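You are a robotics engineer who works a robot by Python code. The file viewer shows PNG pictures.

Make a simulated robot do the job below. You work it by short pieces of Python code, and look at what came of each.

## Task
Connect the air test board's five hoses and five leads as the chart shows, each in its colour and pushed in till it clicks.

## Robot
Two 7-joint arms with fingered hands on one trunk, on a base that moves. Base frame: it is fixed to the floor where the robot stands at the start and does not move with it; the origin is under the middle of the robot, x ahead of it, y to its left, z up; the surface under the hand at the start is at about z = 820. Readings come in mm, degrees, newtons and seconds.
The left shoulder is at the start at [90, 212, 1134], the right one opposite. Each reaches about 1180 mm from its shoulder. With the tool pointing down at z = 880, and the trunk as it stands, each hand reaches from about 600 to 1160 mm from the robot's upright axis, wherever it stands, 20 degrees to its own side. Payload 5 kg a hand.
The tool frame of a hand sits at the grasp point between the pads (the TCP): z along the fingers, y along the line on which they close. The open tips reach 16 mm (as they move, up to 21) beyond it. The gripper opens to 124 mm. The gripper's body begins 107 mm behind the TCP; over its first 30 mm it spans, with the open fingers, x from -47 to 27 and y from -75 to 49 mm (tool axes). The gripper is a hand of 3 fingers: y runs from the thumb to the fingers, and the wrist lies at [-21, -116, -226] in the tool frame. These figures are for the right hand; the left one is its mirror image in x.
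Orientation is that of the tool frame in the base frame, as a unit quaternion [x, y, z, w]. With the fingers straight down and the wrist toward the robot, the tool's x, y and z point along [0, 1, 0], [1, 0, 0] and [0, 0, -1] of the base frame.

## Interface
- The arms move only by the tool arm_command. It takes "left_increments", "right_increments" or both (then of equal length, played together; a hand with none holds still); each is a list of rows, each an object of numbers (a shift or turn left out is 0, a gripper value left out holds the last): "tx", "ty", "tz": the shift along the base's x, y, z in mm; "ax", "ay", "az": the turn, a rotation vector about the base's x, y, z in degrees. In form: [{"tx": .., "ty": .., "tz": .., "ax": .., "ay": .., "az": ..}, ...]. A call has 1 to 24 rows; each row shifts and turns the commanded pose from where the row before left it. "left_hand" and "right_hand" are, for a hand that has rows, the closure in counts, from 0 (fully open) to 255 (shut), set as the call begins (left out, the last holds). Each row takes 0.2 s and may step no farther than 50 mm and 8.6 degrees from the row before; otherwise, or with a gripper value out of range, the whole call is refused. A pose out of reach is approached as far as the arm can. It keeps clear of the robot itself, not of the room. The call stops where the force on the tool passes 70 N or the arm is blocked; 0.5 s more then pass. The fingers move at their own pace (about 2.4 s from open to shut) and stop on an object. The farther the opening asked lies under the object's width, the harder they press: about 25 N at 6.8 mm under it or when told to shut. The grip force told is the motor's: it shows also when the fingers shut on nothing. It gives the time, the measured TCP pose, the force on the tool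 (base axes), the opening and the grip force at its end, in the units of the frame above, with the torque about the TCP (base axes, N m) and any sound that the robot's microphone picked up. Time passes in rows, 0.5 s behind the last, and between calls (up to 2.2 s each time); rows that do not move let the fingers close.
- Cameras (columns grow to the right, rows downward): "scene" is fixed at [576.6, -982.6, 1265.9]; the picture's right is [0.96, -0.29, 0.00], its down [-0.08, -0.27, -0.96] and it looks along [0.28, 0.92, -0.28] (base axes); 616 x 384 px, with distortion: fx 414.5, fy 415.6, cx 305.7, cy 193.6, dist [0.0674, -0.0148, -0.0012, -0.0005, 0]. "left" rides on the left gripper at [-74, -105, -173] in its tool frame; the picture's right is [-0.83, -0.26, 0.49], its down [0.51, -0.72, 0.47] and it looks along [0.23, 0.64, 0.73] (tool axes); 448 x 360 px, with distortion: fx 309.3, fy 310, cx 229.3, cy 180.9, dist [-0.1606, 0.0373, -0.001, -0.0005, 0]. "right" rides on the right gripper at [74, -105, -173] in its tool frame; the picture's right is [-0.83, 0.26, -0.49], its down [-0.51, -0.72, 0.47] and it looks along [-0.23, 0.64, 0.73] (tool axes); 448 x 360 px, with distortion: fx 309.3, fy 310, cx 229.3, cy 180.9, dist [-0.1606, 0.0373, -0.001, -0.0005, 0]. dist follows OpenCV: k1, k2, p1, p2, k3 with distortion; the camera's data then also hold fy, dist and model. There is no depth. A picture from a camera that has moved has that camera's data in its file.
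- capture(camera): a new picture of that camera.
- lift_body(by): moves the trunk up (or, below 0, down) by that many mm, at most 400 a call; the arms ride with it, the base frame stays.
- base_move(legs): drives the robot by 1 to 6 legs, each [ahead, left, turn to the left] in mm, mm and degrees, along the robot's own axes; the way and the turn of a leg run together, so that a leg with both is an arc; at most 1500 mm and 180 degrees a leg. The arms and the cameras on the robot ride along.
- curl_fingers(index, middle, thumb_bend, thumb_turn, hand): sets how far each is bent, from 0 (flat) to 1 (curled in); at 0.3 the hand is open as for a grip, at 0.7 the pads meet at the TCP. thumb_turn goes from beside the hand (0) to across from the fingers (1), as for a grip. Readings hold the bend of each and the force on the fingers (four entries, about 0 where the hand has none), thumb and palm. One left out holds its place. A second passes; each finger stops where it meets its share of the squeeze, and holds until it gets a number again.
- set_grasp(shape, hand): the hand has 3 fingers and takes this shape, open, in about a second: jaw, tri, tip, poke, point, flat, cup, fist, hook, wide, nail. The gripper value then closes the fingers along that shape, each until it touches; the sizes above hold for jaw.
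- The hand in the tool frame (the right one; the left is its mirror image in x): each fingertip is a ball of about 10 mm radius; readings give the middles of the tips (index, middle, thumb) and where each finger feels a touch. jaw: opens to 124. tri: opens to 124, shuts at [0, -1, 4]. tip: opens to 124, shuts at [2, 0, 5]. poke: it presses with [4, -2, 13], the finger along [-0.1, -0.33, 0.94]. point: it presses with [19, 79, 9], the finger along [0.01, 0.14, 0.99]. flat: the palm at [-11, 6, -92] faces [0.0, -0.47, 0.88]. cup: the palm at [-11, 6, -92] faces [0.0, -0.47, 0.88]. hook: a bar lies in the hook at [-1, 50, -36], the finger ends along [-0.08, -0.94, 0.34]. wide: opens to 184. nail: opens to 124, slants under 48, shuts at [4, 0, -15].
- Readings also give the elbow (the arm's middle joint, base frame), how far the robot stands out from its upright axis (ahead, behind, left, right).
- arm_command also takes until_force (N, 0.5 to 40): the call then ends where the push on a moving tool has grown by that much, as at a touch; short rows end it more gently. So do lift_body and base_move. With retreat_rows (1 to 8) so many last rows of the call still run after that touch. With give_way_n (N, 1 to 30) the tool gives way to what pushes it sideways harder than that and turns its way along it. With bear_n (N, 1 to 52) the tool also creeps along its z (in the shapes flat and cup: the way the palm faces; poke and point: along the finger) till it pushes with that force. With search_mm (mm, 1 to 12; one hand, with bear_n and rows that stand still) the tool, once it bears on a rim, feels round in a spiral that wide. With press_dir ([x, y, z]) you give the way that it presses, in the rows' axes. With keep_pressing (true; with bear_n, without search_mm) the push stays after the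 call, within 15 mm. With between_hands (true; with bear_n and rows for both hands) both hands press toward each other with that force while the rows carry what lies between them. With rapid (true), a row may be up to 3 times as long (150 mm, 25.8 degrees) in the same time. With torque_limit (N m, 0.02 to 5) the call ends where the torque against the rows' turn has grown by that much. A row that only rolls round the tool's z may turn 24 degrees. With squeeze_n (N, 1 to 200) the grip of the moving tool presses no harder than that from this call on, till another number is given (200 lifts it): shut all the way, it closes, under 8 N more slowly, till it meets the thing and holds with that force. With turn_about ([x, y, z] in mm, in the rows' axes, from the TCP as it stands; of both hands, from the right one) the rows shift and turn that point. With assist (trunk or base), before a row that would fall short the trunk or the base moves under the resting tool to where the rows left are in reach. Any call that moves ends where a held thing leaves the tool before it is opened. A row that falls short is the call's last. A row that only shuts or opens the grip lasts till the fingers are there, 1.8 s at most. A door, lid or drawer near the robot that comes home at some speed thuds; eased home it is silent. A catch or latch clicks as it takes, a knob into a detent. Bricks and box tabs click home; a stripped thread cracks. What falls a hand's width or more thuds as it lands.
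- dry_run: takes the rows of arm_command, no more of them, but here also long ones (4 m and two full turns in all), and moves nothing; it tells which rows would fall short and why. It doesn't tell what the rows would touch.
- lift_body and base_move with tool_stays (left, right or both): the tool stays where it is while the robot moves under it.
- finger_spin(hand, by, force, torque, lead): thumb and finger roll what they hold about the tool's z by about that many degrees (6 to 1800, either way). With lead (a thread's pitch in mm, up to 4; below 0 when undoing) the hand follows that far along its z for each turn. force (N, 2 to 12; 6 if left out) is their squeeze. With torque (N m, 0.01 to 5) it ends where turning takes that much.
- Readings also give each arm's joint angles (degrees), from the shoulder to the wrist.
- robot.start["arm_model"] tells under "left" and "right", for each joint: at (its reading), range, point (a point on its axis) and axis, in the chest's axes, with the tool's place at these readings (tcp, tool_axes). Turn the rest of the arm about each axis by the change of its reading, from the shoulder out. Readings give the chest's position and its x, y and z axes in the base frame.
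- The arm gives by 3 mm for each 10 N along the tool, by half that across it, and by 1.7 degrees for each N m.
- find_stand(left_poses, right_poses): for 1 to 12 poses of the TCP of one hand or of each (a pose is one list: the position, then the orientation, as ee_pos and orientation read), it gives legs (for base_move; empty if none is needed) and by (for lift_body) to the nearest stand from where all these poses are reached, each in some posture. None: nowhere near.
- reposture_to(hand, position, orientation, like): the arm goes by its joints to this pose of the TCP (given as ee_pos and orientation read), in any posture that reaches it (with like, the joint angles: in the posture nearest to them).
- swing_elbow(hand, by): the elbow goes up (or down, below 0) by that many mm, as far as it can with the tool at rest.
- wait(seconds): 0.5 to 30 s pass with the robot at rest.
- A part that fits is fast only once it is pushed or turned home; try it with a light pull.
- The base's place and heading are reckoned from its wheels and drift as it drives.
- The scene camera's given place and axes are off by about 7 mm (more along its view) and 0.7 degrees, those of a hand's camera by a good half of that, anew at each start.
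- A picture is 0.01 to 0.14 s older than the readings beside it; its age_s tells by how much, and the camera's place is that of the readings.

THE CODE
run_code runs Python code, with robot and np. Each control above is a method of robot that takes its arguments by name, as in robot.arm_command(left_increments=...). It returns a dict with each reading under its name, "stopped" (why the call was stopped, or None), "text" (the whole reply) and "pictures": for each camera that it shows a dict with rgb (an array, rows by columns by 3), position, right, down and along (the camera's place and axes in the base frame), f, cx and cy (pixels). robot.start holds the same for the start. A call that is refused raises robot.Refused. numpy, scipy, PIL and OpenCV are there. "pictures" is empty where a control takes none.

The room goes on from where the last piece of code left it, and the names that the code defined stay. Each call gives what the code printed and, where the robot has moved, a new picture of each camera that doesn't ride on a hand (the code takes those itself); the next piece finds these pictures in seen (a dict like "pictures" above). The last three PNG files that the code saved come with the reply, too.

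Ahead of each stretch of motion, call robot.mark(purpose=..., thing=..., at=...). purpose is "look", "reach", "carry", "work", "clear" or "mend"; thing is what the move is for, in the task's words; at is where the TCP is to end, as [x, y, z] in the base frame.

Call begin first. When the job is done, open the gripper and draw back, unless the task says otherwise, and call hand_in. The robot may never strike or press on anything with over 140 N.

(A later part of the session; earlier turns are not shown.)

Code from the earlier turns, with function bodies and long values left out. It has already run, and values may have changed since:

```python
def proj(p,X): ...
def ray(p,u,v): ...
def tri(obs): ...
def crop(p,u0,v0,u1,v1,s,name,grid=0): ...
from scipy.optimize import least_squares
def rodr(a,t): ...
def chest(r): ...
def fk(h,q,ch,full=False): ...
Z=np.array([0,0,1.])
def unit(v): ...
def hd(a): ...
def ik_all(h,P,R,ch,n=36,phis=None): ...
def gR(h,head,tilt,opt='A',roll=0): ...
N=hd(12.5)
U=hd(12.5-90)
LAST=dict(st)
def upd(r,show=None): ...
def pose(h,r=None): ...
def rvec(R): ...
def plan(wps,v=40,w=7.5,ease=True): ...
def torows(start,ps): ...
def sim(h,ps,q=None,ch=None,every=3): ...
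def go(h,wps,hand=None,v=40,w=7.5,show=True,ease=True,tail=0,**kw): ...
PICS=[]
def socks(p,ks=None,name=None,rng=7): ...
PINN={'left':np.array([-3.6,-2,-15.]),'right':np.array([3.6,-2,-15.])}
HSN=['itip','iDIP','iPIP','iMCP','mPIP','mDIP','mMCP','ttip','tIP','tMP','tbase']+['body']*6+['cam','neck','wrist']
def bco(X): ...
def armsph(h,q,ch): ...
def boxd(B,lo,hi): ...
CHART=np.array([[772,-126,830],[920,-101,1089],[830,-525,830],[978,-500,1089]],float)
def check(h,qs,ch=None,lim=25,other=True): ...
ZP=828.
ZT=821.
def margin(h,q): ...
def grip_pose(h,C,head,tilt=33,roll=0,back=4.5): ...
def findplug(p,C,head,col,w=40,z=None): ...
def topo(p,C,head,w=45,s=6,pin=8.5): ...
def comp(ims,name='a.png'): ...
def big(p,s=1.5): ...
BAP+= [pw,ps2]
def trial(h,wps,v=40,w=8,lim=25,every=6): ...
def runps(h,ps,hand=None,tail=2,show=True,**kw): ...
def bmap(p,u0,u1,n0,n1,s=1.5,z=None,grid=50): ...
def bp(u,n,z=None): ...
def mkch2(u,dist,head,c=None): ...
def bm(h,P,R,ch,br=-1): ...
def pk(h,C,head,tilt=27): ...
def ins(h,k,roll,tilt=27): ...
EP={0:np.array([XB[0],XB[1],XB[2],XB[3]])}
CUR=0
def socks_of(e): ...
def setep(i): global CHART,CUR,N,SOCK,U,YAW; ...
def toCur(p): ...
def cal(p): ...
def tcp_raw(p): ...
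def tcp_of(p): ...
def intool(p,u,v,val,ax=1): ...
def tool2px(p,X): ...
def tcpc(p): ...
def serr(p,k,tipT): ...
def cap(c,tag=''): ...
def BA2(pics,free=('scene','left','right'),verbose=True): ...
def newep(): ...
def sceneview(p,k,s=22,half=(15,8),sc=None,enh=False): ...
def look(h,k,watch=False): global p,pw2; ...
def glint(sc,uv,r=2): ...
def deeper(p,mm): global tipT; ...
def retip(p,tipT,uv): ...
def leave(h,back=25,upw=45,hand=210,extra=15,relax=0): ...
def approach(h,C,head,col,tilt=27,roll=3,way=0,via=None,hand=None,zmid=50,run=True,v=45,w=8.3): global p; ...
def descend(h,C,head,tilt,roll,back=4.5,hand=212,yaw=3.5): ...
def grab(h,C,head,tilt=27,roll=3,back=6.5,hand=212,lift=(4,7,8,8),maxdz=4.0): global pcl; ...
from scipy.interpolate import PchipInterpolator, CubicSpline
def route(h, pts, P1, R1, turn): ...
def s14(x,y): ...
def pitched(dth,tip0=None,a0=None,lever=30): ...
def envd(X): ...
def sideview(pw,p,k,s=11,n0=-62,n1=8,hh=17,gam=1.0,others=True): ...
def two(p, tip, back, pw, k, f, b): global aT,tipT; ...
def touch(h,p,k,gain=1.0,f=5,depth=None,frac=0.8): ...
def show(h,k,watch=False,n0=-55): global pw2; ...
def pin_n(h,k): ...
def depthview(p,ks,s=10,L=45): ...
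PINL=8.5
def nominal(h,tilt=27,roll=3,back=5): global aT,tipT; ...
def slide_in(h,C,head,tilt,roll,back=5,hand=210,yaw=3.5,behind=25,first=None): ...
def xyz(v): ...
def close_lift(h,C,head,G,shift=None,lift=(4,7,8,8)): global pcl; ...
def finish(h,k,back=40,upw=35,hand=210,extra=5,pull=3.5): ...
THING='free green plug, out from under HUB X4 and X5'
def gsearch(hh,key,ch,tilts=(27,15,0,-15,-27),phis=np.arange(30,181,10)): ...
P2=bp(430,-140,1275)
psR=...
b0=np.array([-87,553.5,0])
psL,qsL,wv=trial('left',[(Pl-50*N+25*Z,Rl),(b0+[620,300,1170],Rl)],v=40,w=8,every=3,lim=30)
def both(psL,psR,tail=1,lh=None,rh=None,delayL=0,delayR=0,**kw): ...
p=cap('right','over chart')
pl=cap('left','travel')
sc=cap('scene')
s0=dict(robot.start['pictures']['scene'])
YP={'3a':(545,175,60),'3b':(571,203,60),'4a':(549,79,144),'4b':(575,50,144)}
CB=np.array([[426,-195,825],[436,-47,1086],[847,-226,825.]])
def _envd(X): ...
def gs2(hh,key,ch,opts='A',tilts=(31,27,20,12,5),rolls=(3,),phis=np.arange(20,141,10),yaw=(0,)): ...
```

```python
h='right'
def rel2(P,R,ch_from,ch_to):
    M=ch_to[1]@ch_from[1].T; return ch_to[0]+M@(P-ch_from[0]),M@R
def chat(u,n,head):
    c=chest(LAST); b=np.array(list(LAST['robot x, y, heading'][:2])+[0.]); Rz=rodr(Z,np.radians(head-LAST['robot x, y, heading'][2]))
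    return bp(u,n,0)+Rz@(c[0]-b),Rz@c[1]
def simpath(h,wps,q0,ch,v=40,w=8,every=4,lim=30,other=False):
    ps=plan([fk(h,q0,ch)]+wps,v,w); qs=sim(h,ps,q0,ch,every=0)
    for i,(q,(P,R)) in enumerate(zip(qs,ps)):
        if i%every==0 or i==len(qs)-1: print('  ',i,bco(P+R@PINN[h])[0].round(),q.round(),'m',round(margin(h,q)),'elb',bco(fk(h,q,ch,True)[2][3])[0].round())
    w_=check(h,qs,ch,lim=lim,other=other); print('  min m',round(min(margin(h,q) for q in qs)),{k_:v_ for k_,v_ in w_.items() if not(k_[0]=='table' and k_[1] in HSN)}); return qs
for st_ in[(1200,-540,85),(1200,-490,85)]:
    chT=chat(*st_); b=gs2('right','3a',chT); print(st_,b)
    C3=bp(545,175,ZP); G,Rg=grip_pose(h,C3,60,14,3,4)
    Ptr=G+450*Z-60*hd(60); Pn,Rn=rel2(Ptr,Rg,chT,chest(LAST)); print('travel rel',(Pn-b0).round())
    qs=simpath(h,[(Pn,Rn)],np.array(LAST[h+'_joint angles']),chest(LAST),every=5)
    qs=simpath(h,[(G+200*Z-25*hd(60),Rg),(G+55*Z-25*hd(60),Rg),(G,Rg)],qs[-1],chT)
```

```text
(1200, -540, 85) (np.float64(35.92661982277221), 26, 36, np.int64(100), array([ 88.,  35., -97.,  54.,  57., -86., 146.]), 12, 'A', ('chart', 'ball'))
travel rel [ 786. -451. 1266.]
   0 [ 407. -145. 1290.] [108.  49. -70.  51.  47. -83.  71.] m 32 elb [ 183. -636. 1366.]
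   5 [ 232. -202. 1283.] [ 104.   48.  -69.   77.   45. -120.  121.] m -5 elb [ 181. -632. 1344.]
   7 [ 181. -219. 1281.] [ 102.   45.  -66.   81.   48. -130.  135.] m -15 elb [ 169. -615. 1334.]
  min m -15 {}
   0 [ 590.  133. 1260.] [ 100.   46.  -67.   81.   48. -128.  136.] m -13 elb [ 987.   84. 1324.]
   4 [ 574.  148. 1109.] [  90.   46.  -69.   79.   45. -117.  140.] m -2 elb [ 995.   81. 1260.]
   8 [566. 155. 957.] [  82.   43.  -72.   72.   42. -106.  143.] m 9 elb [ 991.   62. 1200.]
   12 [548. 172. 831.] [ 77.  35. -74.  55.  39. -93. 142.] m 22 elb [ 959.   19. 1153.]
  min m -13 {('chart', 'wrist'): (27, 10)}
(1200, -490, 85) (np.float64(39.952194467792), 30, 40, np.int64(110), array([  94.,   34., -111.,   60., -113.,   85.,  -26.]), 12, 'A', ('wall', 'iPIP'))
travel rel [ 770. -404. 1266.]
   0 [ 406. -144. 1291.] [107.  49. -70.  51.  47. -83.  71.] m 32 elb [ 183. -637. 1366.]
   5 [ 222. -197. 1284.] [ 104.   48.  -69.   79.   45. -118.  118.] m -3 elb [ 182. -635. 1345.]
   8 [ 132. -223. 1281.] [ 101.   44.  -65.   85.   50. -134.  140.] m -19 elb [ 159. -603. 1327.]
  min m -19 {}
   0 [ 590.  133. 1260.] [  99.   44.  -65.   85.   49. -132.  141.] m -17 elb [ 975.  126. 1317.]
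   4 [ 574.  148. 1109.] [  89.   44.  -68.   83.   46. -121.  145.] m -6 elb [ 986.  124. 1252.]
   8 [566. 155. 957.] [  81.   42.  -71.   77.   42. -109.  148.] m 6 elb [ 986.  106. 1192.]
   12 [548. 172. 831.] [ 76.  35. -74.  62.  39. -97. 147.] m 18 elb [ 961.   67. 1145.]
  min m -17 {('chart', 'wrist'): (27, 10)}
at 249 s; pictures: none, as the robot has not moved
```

```python
def pp(h,u,n,z,head,tilt,roll=0):
    R=gR(h,head,tilt,'A',roll); return bp(u,n,z)-R@PINN[h],R
for st_ in[(1200,-540,85),(1200,-490,85),(1220,-460,85)]:
    chT=chat(*st_); print(st_)
    C3=bp(545,175,ZP); G,Rg=grip_pose(h,C3,60-3.5,16,3,4)
    TR=pp(h,600,110,1270,85,42,10); Pn,Rn=rel2(*TR,chT,chest(LAST))
    qs=simpath(h,[(Pn,Rn)],np.array(LAST[h+'_joint angles']),chest(LAST),every=50)
    qs=simpath(h,[pp(h,585,150,1060,75,28,6),pp(h,572,150,886,62,16,3),(G-25*hd(60)+15*Z,Rg),(G,Rg)],qs[-1],chT,lim=40)
```

```text
(1200, -540, 85)
   0 [ 406. -146. 1290.] [106.  50. -69.  54.  48. -82.  71.] m 33 elb [ 190. -649. 1360.]
   7 [ 161. -229. 1270.] [ 93.  62. -64. 108.  42. -99. 142.] m 16 elb [ 233. -744. 1304.]
  min m 16 {}
   0 [ 599.  114. 1250.] [ 92.  62. -65. 108.  42. -99. 142.] m 16 elb [1117.  135. 1298.]
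   4 [ 588.  142. 1100.] [ 86.  58. -70.  98.  39. -98. 144.] m 17 elb [1089.  121. 1256.]
   8 [577. 150. 948.] [ 80.  48. -74.  81.  40. -99. 147.] m 16 elb [1029.   84. 1202.]
   12 [548. 172. 831.] [ 77.  35. -76.  55.  40. -93. 147.] m 22 elb [ 954.   17. 1155.]
  min m 16 {('chart', 'wrist'): (19, 10), ('chart', 'ball'): (25, 11), ('strut', 'wrist'): (21, 10), ('chart', 'fa3'): (36, 10), ('strut', 'ball'): (26, 11)}
(1200, -490, 85)
   0 [ 407. -144. 1290.] [107.  50. -69.  53.  48. -81.  70.] m 34 elb [ 188. -645. 1361.]
   9 [ 111. -233. 1270.] [  94.   60.  -64.  112.   42. -104.  146.] m 11 elb [ 225. -722. 1301.]
  min m 11 {}
   0 [ 599.  114. 1250.] [  92.   59.  -65.  111.   42. -104.  146.] m 11 elb [1096.  179. 1295.]
   4 [ 588.  142. 1100.] [  86.   56.  -71.  102.   39. -103.  148.] m 12 elb [1074.  165. 1251.]
   8 [577. 150. 948.] [  80.   46.  -75.   85.   40. -103.  151.] m 12 elb [1021.  127. 1195.]
   12 [548. 172. 831.] [ 77.  35. -76.  61.  40. -97. 152.] m 18 elb [ 956.   65. 1149.]
  min m 11 {('chart', 'wrist'): (19, 10), ('strut', 'wrist'): (21, 10), ('chart', 'ball'): (39, 11), ('strut', 'ball'): (39, 11)}
(1220, -460, 85)
   0 [ 405. -143. 1290.] [107.  50. -69.  53.  48. -82.  70.] m 33 elb [ 188. -645. 1361.]
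   9 [  79. -216. 1270.] [  94.   56.  -65.  111.   41. -107.  147.] m 8 elb [ 211. -691. 1297.]
  min m 8 {}
   0 [ 599.  114. 1250.] [  93.   55.  -65.  111.   41. -107.  148.] m 8 elb [1084.  198. 1291.]
   4 [ 588.  142. 1100.] [  86.   52.  -71.  101.   38. -105.  149.] m 10 elb [1066.  183. 1245.]
   8 [577. 150. 948.] [  80.   43.  -75.   84.   39. -105.  152.] m 10 elb [1017.  142. 1189.]
   12 [548. 172. 831.] [ 77.  31. -76.  59.  39. -98. 153.] m 17 elb [ 956.   76. 1145.]
  min m 8 {('wall', 'elbow'): (40, 0), ('chart', 'wrist'): (19, 10), ('strut', 'wrist'): (21, 10)}
at 249 s; pictures: none, as the robot has not moved
```

```python
ST=(1200,-530,85); chT=chat(*ST); TR=pp(h,600,110,1270,85,42,10); Pn,Rn=rel2(*TR,chT,chest(LAST))
THING='yellow lead behind the chart'
robot.mark(purpose='reach',thing=THING,at=list(map(float,bp(545,175,ZP))))
r=go(h,[(Pn,Rn)],v=45,w=8,tail=1)
p=cap('right','travel'); pl=cap('left','travel')
comp([big(p,2),bmap(p,600,3400,-1800,700,s=0.3,z=1,grid=200)])
print(proj(cal(p),[cal(sc)['position']*[1,1,0]+z*Z for z in(0,600,1266)]).round().tolist())
```

```text
t 251.5 stop None P [686.4, 129.8, 1254.3] F [-0.2, -0.2, -0.4] M [-0.05, 0.02, -0.01] open 22.1 grip 0.1
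   q [93.5, 62.2, -64.1, 109.7, 42.1, -100.1, 142.5] elb [198.7, -63.5, 1303.9] tips [[5.3, 21.8, -14.5], [-12.6, -4.8, -57.0], [3.1, -22.0, -16.7]] ff [0.0, 0.1, 0.0, 0.0, 0.0, 0.0]
    ["right joints allow a turn about the tool's z of: [40.0, -110.0]"]
[[341.0, 152.0], [347.0, 64.0], [-10000.0, -10000.0]]
at 251 s; pictures: scene, a.png
```

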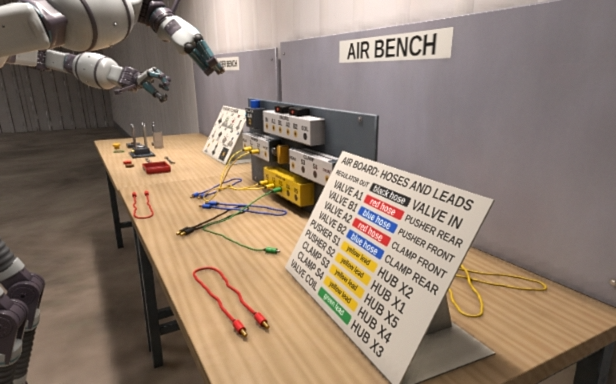

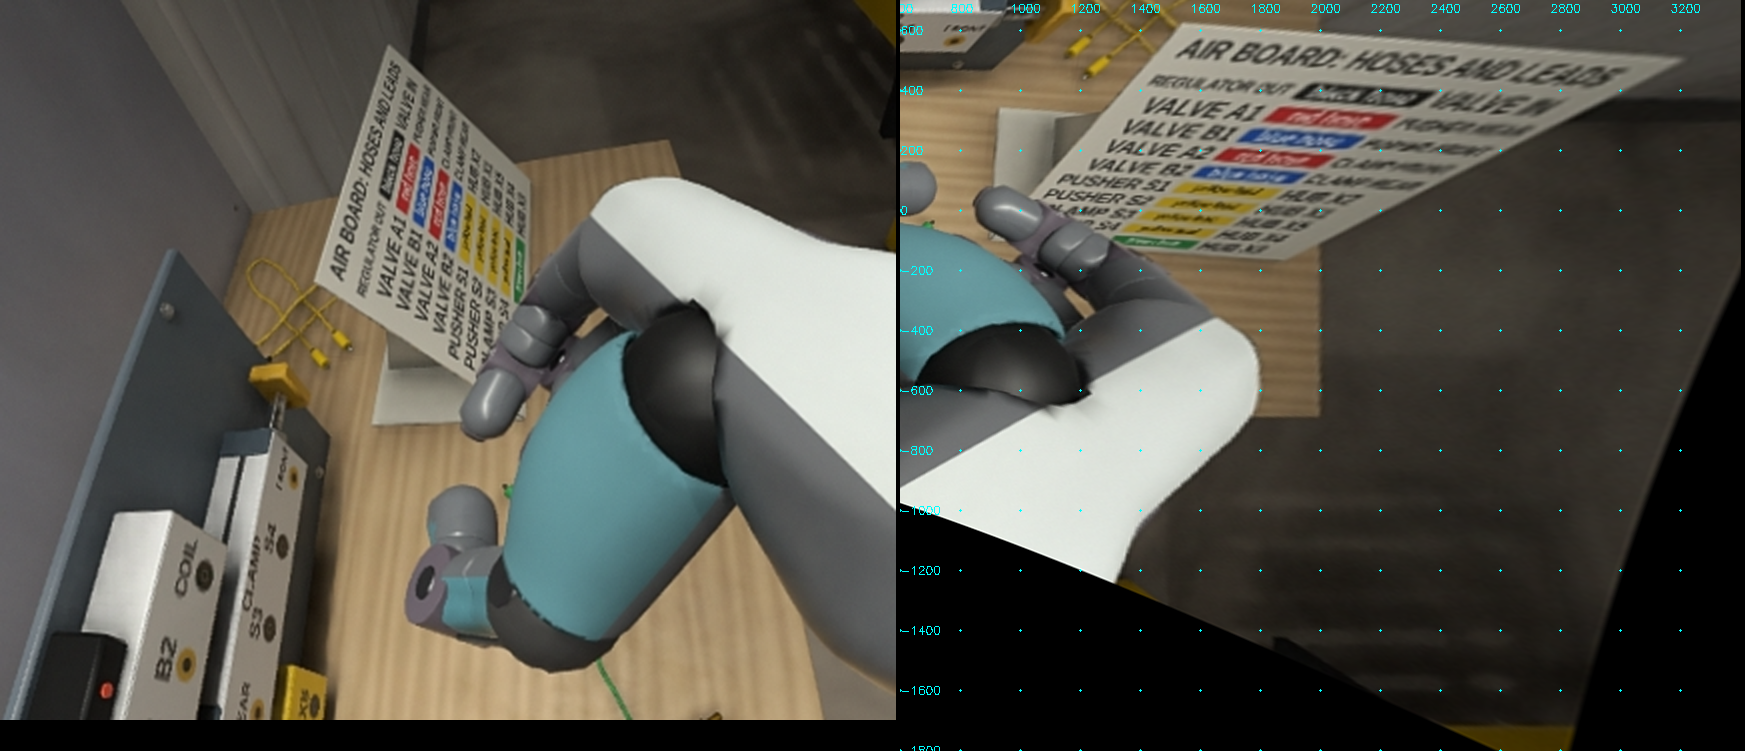

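```python
def legs_to(pts,start=None):
    x,y,th=start or LAST['robot x, y, heading']; out=[]; path=[]
    for (u,n,hd_) in pts:
        T=bp(u,n,0); d=np.array([T[0]-x,T[1]-y]); dth=hd_-th; a=np.radians(dth)
        k_=1 if abs(a)<1e-3 else np.sin(a/2)/(a/2); an=np.radians(th+dth/2); Rm=np.array([[np.cos(an),np.sin(an)],[-np.sin(an),np.cos(an)]]); v=Rm@d/k_
        out.append([float(round(v[0],1)),float(round(v[1],1)),float(round(dth,1))])
        for t in np.linspace(0,1,11)[1:]:
            at=a*t; kk=1 if abs(at)<1e-3 else np.sin(at/2)/(at/2); an=np.radians(th)+at/2; p_=np.array([x,y])+t*kk*np.array([[np.cos(an),-np.sin(an)],[np.sin(an),np.cos(an)]])@v
            b=bco(np.r_[p_,0])[0]; path.append((b[0],b[1],th+dth*t))
        x,y,th=T[0],T[1],hd_
    return out,path
def walkcheck(path,lim=90):
    worst={}
    for i,(u,n,hd_) in enumerate(path):
        ch=chat(u,n,hd_)
        for hh in('left','right'):
            X,r_,nm=armsph(hh,LAST[hh+'_joint angles'],ch); D=envd(X); B=bco(X); D['post']=boxd(B,[1300,-3000,0],[1700,-1220,2200])
            for k_,d in D.items():
                j=np.argmin(d-r_); v=int(d[j]-r_[j])
                if v<lim and v<worst.get((hh,k_),(1e9,))[0]: worst[(hh,k_)]=(v,nm[j],i)
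        v=int(boxd(np.array([[u,n,800.]]),[-1800,-454,780],[912,300,ZT])[0])
        if v<worst.get('body',(1e9,))[0]: worst['body']=(v,i)
    return worst
for pts in([(760,-850,0.1),ST],[(800,-860,0.1),ST],[(700,-870,0.1),(1130,-760,55),ST]):
    legs,path=legs_to(pts); print(legs,walkcheck(path))
```

```text
[[298.4, -1155.8, 0.0], [66.8, -593.5, 84.9]] {'body': (297, 19), ('right', 'wall'): (69, 'iPIP', 17)}
[[297.6, -1197.0, 0.0], [98.1, -560.7, 84.9]] {'body': (297, 19), ('right', 'wall'): (66, 'iPIP', 17)}
[[265.6, -1101.8, 0.0], [-2.0, -461.3, 54.9], [67.1, -233.7, 30.0]] {'body': (297, 29), ('right', 'wall'): (84, 'iPIP', 26)}
at 251 s; pictures: none, as the robot has not moved
```

```python
legs,path=legs_to([(700,-870,0.1),(1130,-760,55),ST])
robot.mark(purpose='reach',thing=THING,at=list(map(float,bp(545,175,ZP))))
r=upd(robot.base_move(legs=legs[:2]),'right'); xy=r['robot x, y, heading']; print(xy,bco(np.array([xy[0],xy[1],0])).round(),r['chest position'])
newep(); p=cap('right','corner'); pl=cap('left','corner')
comp([big(p,1.7),big(pl,1.7)],'a.png'); comp([bmap(p,380,950,-120,290,s=2,grid=50)],'b.png')
```

```text
t 265.6 stop None P [1171.3, -508.9, 1256.3] F [0.9, 0.6, -0.1] M [-0.01, -0.04, 0.0] open 22.1 grip 0.1
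   q [93.5, 62.2, -64.1, 109.6, 42.2, -100.2, 142.3] elb [1060.5, -1024.0, 1302.8] tips [[5.3, 21.8, -14.5], [-12.6, -4.8, -57.0], [3.1, -22.0, -16.7]] ff [0.0, 0.0, 0.0, 0.0, 0.1, 0.1]
[385.6, -919.5, 56.2] [[1108. -753.    0.]] [395.6, -899.7, 1344.6]
at 266 s; pictures: scene, a.png, b.png
```

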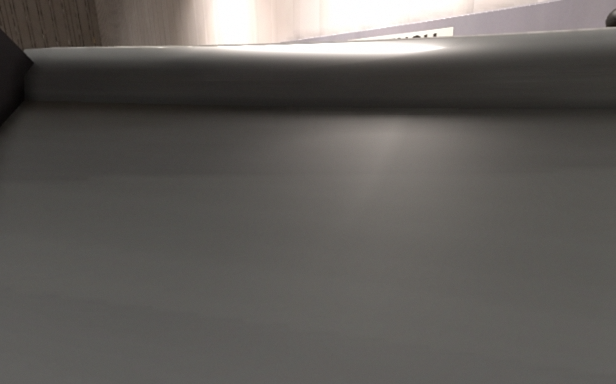

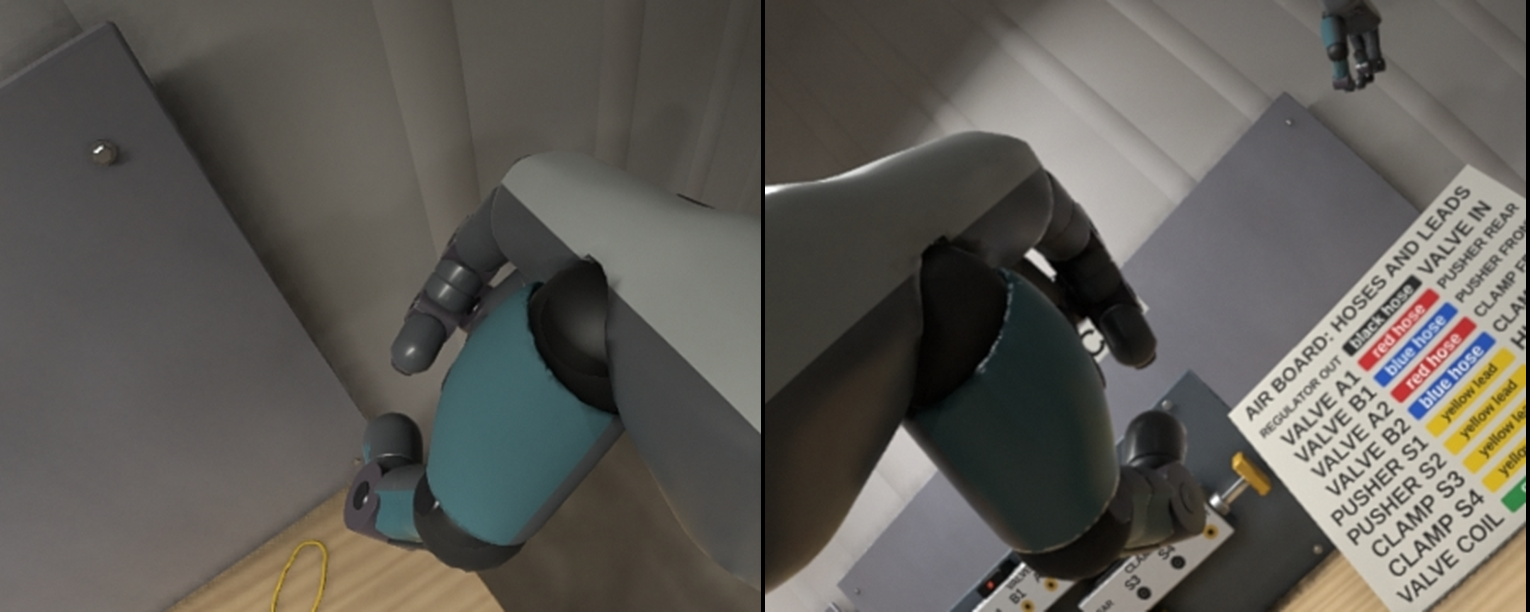

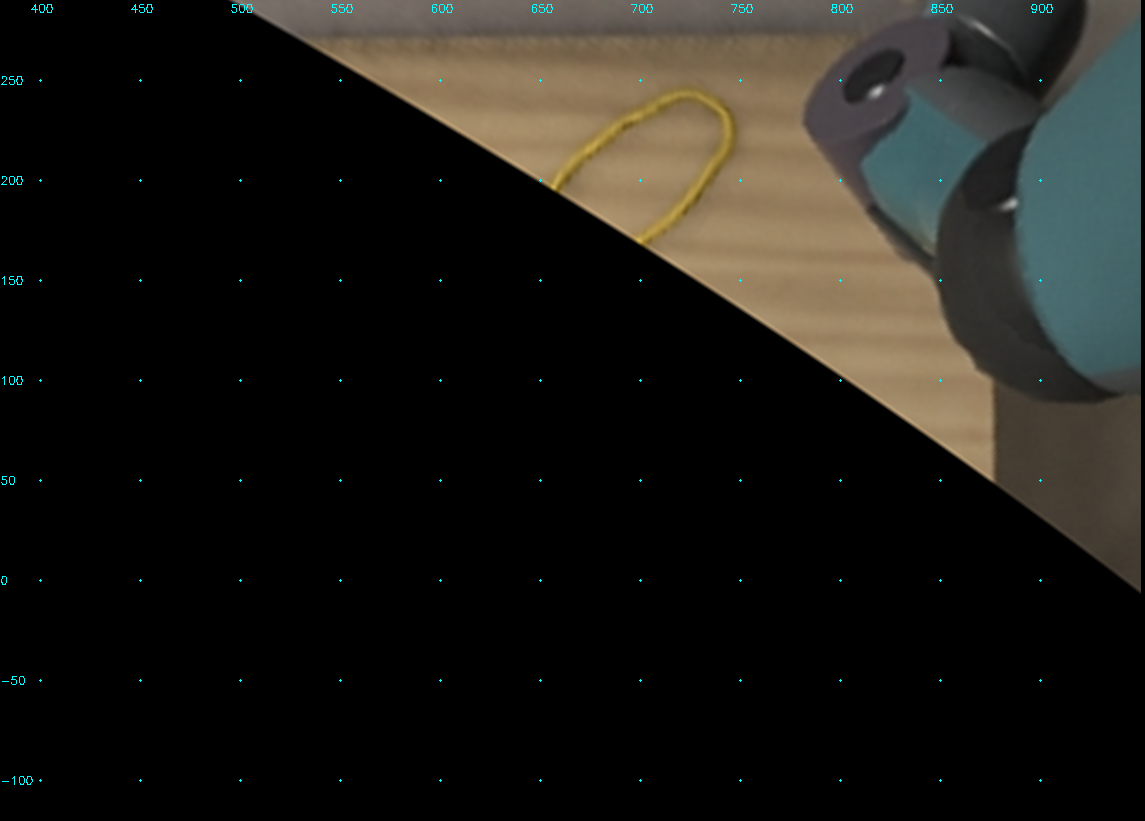

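```python
EP[CUR][:2]+= (-24*U+1*N)[:2]; setep(CUR)
legs,path=legs_to([ST]); print(legs,walkcheck(path))
r=upd(robot.base_move(legs=legs),'right'); xy=r['robot x, y, heading']; print(xy,bco(np.array([xy[0],xy[1],0])).round(),r['chest position'])
newep(); p=cap('right','T'); pl=cap('left','T')
comp([big(p,1.7),big(pl,1.7)],'a.png'); comp([bmap(p,380,950,-120,290,s=2,grid=50)],'b.png')
```

```text
[[63.4, -228.2, 28.8]] {'body': (297, 9), ('right', 'wall'): (83, 'iPIP', 6)}
t 268.8 stop None P [1112.5, -195.7, 1256.2] F [-0.1, 0.4, 0.7] M [0.02, -0.01, 0.03] open 22.1 grip 0.1
   q [93.5, 62.2, -64.1, 109.6, 42.2, -100.2, 142.3] elb [1260.2, -699.5, 1302.8] tips [[5.3, 21.8, -14.5], [-12.6, -4.8, -57.0], [3.1, -22.0, -16.7]] ff [0.0, 0.0, 0.0, 0.0, 0.1, 0.0]
[616.8, -929.8, 84.9] [[1194. -531.    0.]] [618.8, -910.2, 1345.0]
at 269 s; pictures: scene, a.png, b.png
```

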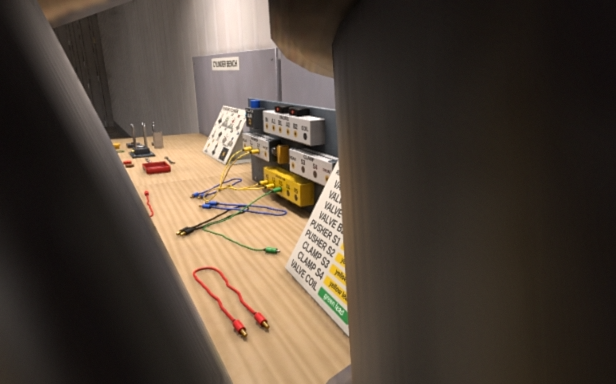

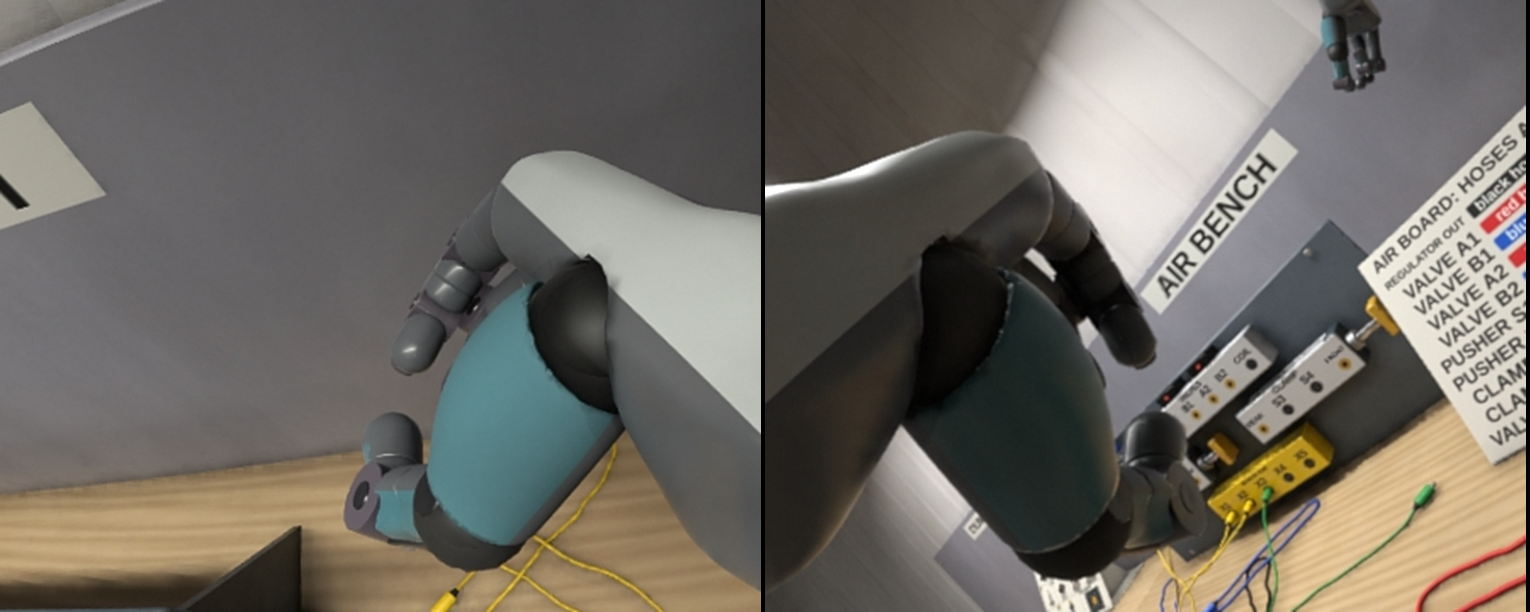

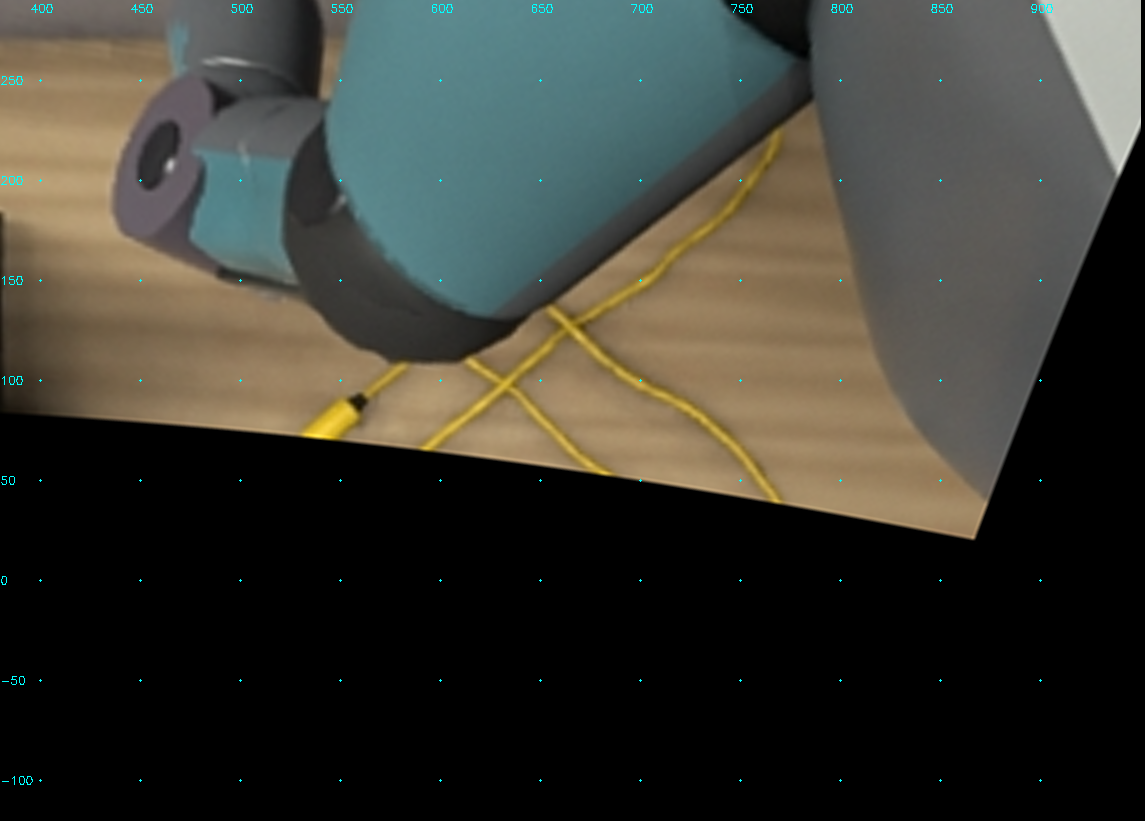

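```python
so=socks(pl,['B1','A2','B2','COIL','CR','S3','S4','CF','X4','X5'],name='b.png',rng=9); print(list(so))
BAP.append(pl); BA2(BAP,free=())
xy=LAST['robot x, y, heading']; print(bco(np.array([xy[0],xy[1],0])).round())
C=bp(545,175,ZP); head=60+(EP[CUR][2]-12.95); G,Rg=grip_pose(h,C,head-3.5,13,3,4)
wps=[pp(h,585,150,1060,75,28,6),pp(h,572,153,890,62,13,3)]
qs=simpath(h,wps+[(G-25*hd(60)+15*Z,Rg),(G,Rg)],np.array(LAST[h+'_joint angles']),chest(LAST),lim=45)
comp([bmap(p,380,950,20,290,s=2,grid=50)],'a.png')
```

```text
['B1', 'A2', 'B2', 'COIL', 'CR', 'S3', 'S4', 'CF', 'X4', 'X5']
cost 35.3 338 {0: [869.08, 333.98, 12.67, 881.79], 1: [871.47, 329.32, 12.95, 883.03], 3: [860.88, 350.7, 13.12, 882.29]} sd [1.8  1.81 0.32 0.64]
[[-2.96  3.62  5.99  0.31  0.24 -0.15]
 [ 2.23  2.02 -3.81 -0.07  0.01  0.43]] [0.01 0.01 0.01 0.01 0.01 0.01]
[[1192. -528.    0.]]
   0 [ 595.  121. 1248.] [  92.   62.  -65.  109.   42. -100.  143.] m 15 elb [1110.  150. 1297.]
   4 [ 587.  144. 1098.] [  86.   58.  -71.  100.   39. -100.  145.] m 15 elb [1083.  137. 1254.]
   8 [576. 152. 948.] [  80.   48.  -74.   82.   41. -101.  147.] m 14 elb [1021.   99. 1201.]
   12 [548. 172. 831.] [ 78.  35. -76.  57.  42. -96. 146.] m 19 elb [ 949.   35. 1155.]
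  min m 14 {('chart', 'wrist'): (28, 10), ('strut', 'wrist'): (30, 10), ('board', 'cam'): (44, 11), ('chart', 'ball'): (35, 11), ('strut', 'ball'): (36, 11), ('board', 'wrist'): (37, 12), ('wall', 'iPIP'): (43, 12)}
at 269 s; pictures: b.png, a.png
```

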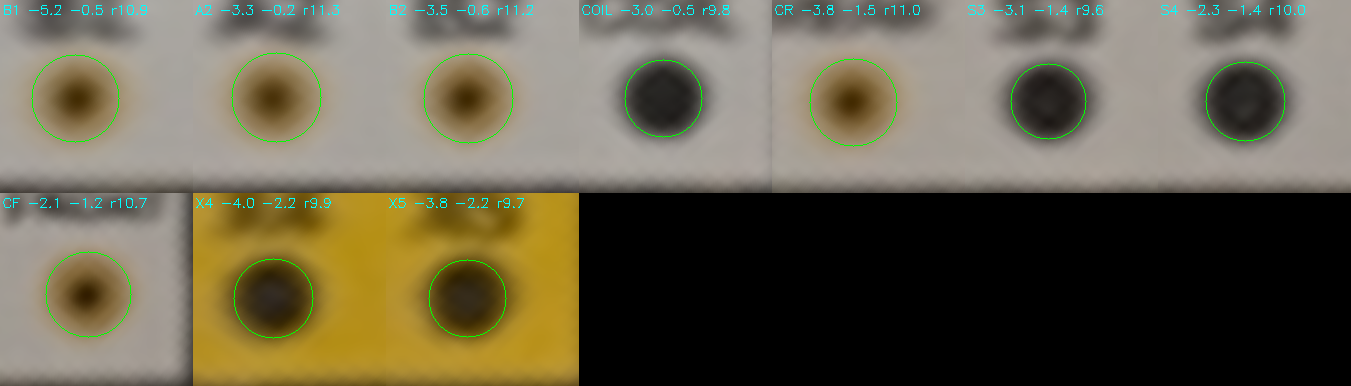

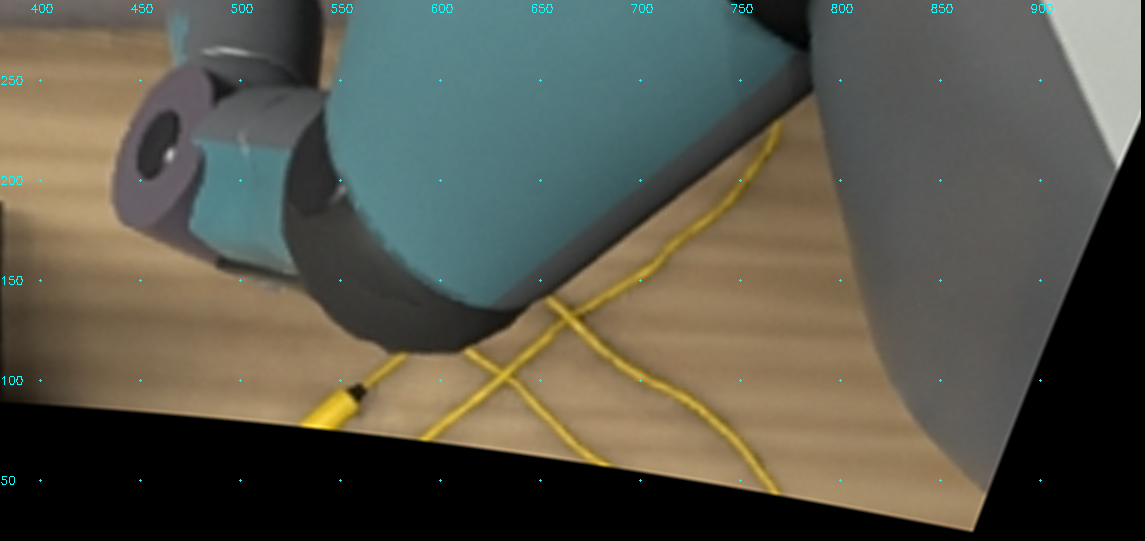

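```python
robot.mark(purpose='reach',thing=THING,at=list(map(float,G)))
r=go(h,wps,v=35,w=7,hand=210,tail=2)
p=cap(h,'pre'); f=findplug(p,C,head,'y'); print(f)
if f: C,head=f[0],f[1]; print(bco(C).round(1))
pl=cap('left','T')
comp([big(p,1.7),topo(p,C,head,w=75,s=4,pin=PINL)],'a.png'); comp([big(pl,2)],'b.png')
```

```text
t 271.7 stop None P [1138.4, -176.0, 874.7] F [0.2, -1.0, 0.0] M [-0.01, -0.03, -0.03] open 22.1 grip 0.1
   q [78.5, 42.6, -74.8, 72.8, 42.5, -101.4, 145.8] elb [1156.5, -598.5, 1178.3] tips [[5.3, 21.8, -14.5], [-12.6, -4.8, -57.0], [3.1, -22.0, -16.7]] ff [0.1, 0.0, 0.1, 0.1, 0.1, 0.0]
    ["right joints allow a turn about the tool's z of: [50.0, -130.0]"]
(array([1153.92610281, -138.09653394,  828.        ]), np.float64(64.59853172057905), np.float64(31.049027501524296), np.float64(17.50508527378978))
[[542.5 174.5 828. ]]
at 272 s; pictures: scene, a.png, b.png
```

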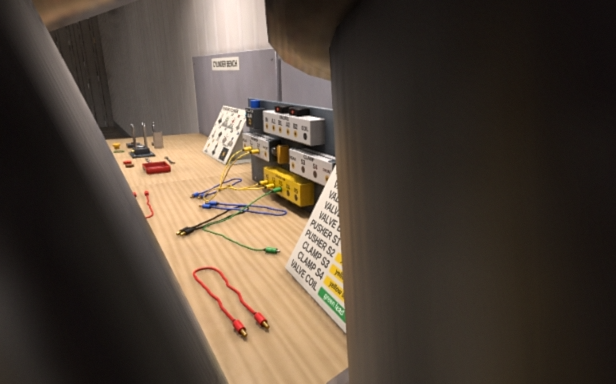

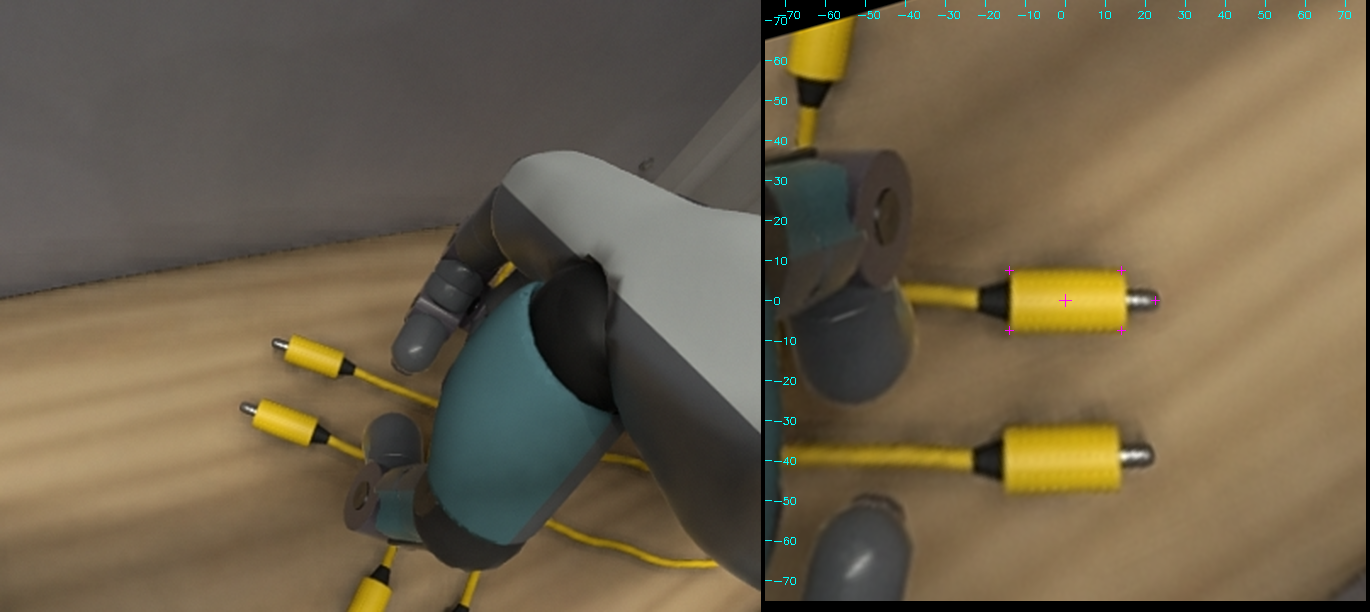

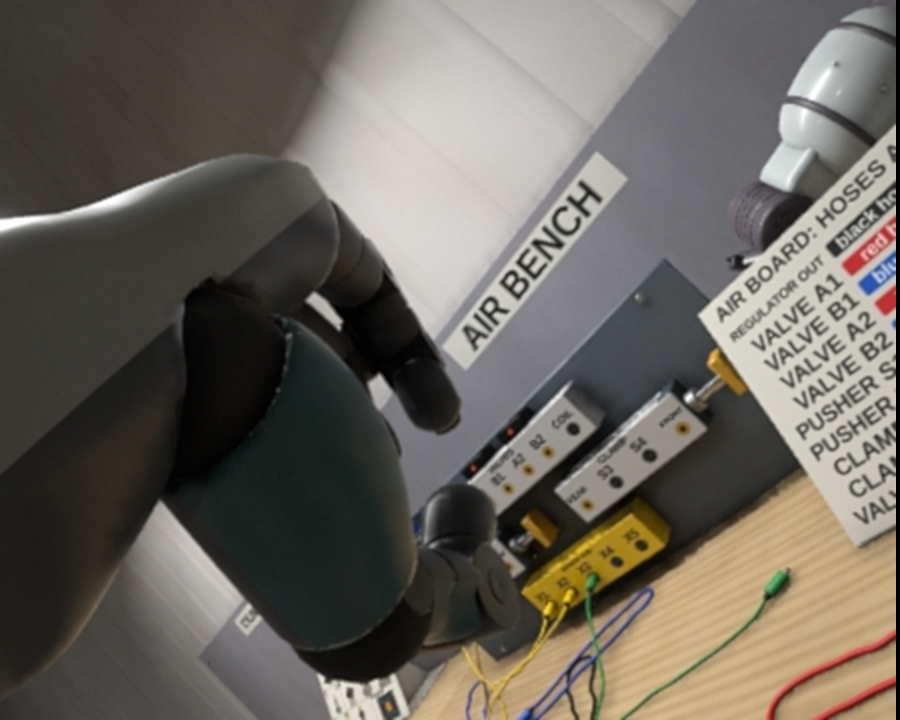

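```python
C=C+0.6*hd(head)
G=slide_in(h,C,head,13,3,back=4,behind=24,first=24)
pd=cap(h,'down'); comp([topo(pd,C,head,w=55,s=6,pin=PINL),big(pd,1.3)])
```

```text
down: above aim [ 3.3 -0.8  0.9] F [0.6, -0.8, 3.5] ff [2.3, 0.1, 0.0, 0.0, 0.0, 0.0] None
at 276 s; pictures: scene, a.png
```

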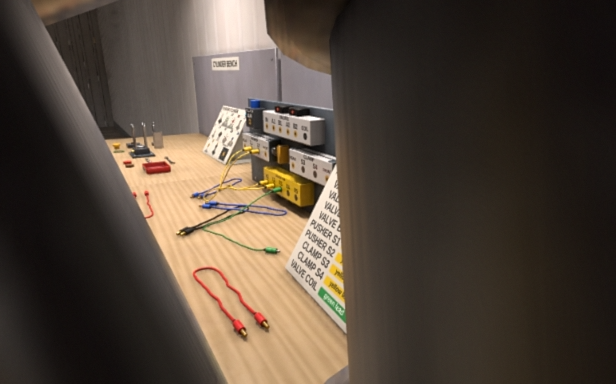

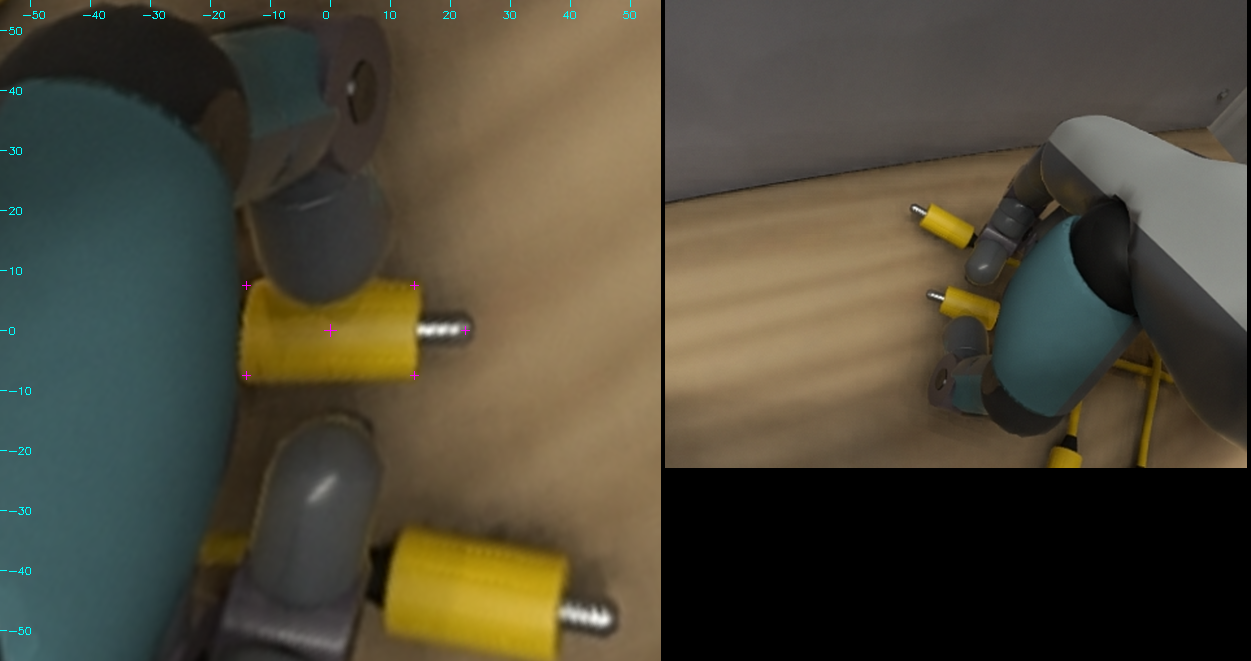

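```python
pT=[q for q in PICS if q['tag']=='T' and q['cam']=='right'][0]; pO=[q for q in PICS if q['tag']=='over chart'][0]
comp([crop(pd,340,255,410,310,9,'tmp.jpg',10),crop(pT,285,305,335,350,11,'tmp.jpg',10),crop(pO,98,170,136,208,13,'tmp.jpg',10)])
```

```text
at 276 s; pictures: a.png
```

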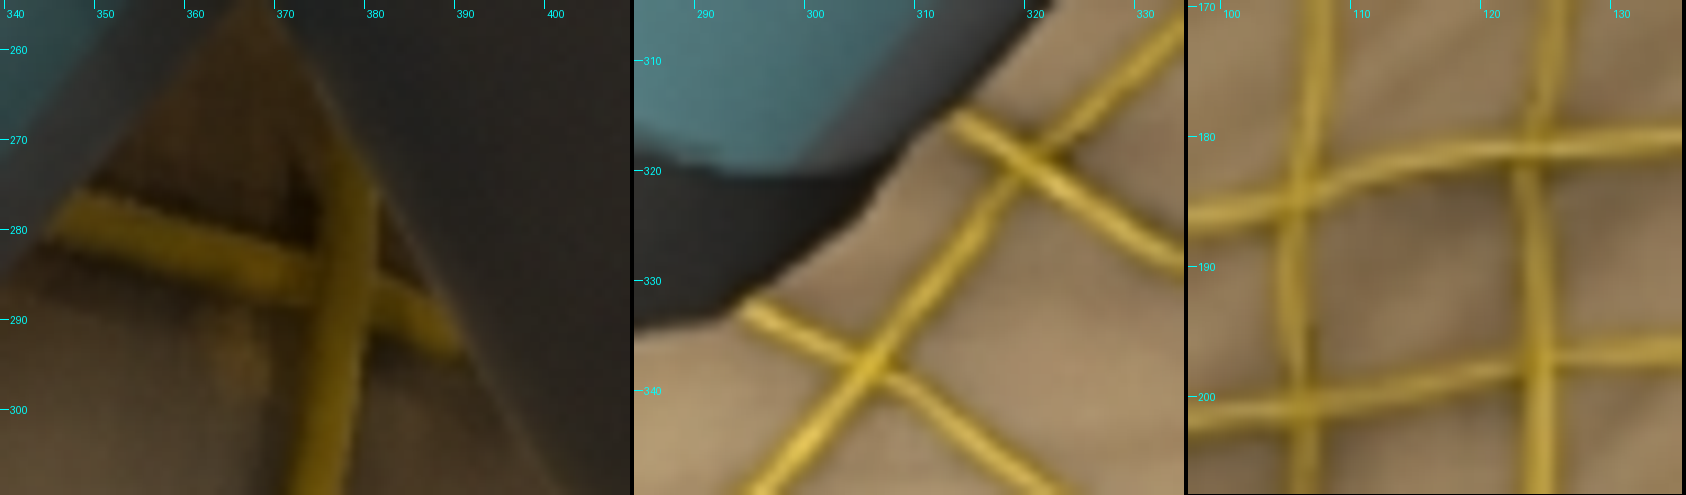

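```python
def smooth(h,keys,n=80,P0R0=None):
    # keys: (u,n,z,heading,tilt,roll) of the pinch; monotone spline from the present pose
    K=np.array(keys,float); s=np.r_[0,np.cumsum(np.linalg.norm(np.diff(K[:,:3],axis=0),axis=1)+2*np.linalg.norm(np.diff(K[:,3:],axis=0),axis=1))]; f=PchipInterpolator(s,K)
    return [pp(h,*f(t)) for t in np.linspace(0,s[-1],n+1)[1:]]
def key(h,P=None,R=None,near=None):
    if P is None: P,R=pose(h)
    b=bco(P+R@PINN[h])[0]
    x0=[near if near is not None else np.degrees(np.arctan2(R[1,1],R[0,1]))+(90 if h=='right' else -90),30,0]
    s=least_squares(lambda x: rvec(gR(h,x[0],x[1],'A',x[2])@R.T),x0); return tuple(np.r_[b,s.x].round(1))
def selfd(h,qs,ch=None):
    ch=ch or chest(LAST); o=[]
    for q in qs:
        X,r_,nm=armsph(h,q,ch); X=X[np.r_[0:len(HSN),len(X)-4:len(X)]]; r_=r_[np.r_[0:len(HSN),len(r_)-4:len(r_)]]; B=(X-ch[0])@ch[1]; B[:,2]-=np.clip(B[:,2],-500,350); o.append((np.linalg.norm(B,axis=1)-r_).min())
    return int(min(o))
k0=key(h); print(k0); q0=np.array(LAST[h+'_joint angles'])
up=[k0,(556,168,880,63,14,3),(578,156,960,72,25,4),(605,148,1100,78,46,6),(630,125,1280,80,72,6),(640,110,1500,82,85,5),(640,90,1755,85,92,0)]
qs=simpath(h,smooth(h,up),q0,chest(LAST),v=35,w=6,lim=45); print(selfd(h,qs))
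lay=[up[-1],(660,-60,1760,100,92,0),(720,-270,1720,125,90,0),(770,-370,1500,135,85,0),(740,-350,1390,130,78,0),(640,-290,1220,118,60,0),(510,-270,1010,110,35,3),(400,-274,860,108,14,3),(385,-276,833,108,12,3)]
qs2=simpath(h,smooth(h,lay),qs[-1],chest(LAST),v=35,w=6,lim=45,other=True); print(selfd(h,qs2))
```

```text
(np.float64(543.0), np.float64(174.9), np.float64(831.9), np.float64(61.1), np.float64(13.1), np.float64(3.0))
   0 [548. 172. 850.] [ 78.  38. -75.  61.  41. -95. 143.] m 20 elb [ 963.   47. 1163.]
   4 [581. 155. 974.] [ 79.  53. -75.  91.  35. -96. 149.] m 19 elb [1059.  116. 1209.]
   8 [ 606.  147. 1107.] [ 81.  63. -71. 109.  26. -93. 158.] m 14 elb [1131.  146. 1248.]
   12 [ 626.  130. 1237.] [ 84.  67. -69. 120.  15. -95. 167.] m 5 elb [1162.  155. 1272.]
   16 [ 636.  118. 1370.] [ 90.  68. -64. 123.  13. -97. 166.] m 6 elb [1159.  158. 1299.]
   20 [ 640.  110. 1504.] [ 99.  65. -60. 121.  15. -99. 159.] m 13 elb [1134.  156. 1332.]
   24 [ 640.   99. 1639.] [109.  60. -56. 114.  16. -99. 150.] m 16 elb [1094.  145. 1377.]
   28 [ 640.   90. 1755.] [118.  54. -55. 106.  17. -97. 141.] m 18 elb [1059.  127. 1428.]
  min m 4 {('board', 'cam'): (42, 0), ('wall', 'iPIP'): (39, 0), ('chart', 'ball'): (41, 0), ('strut', 'wrist'): (42, 1), ('strut', 'ball'): (44, 0), ('chart', 'wrist'): (33, 2)}
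443
   0 [ 642.   71. 1757.] [118.  53. -55. 107.  18. -97. 141.] m 18 elb [1056.  125. 1430.]
   4 [ 661.  -64. 1760.] [ 120.   49.  -51.  117.   27. -101.  143.] m 14 elb [1029.  111. 1444.]
   8 [ 694. -194. 1744.] [ 120.   44.  -46.  126.   37. -103.  147.] m 12 elb [ 997.   92. 1454.]
   12 [ 736. -306. 1685.] [ 118.   40.  -44.  137.   44. -106.  153.] m 7 elb [ 960.   71. 1450.]
   16 [ 765. -361. 1562.] [ 111.   38.  -48.  151.   40. -109.  162.] m -7 elb [ 936.   64. 1404.]
   20 [ 754. -359. 1428.] [ 102.   39.  -62.  158.   26. -111.  164.] m -14 elb [ 939.   71. 1331.]
   24 [ 698. -320. 1309.] [  94.   42.  -75.  152.   15. -110.  162.] m -8 elb [ 963.   82. 1275.]
   28 [ 626. -287. 1197.] [  89.   41.  -82.  139.   15. -108.  160.] m 5 elb [ 958.   72. 1239.]
   32 [ 554. -273. 1078.] [  86.   35.  -85.  122.   20. -104.  156.] m 11 elb [ 931.   40. 1204.]
   36 [ 475. -270.  962.] [ 84.  26. -87. 100.  29. -99. 148.] m 16 elb [ 883.  -18. 1177.]
   40 [ 393. -275.  847.] [ 82.  11. -89.  68.  36. -90. 133.] m 25 elb [ 825. -122. 1153.]
   41 [ 385. -276.  833.] [ 82.  10. -89.  64.  36. -89. 132.] m 26 elb [ 820. -137. 1149.]
  min m -14 {('chart', 'fa1'): (30, 36), ('chart', 'elbow'): (-17, 39), ('strut', 'elbow'): (24, 40), ('chart', 'iPIP'): (45, 40), ('chart', 'mPIP'): (36, 41)}
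134
at 276 s; pictures: none, as the robot has not moved
```

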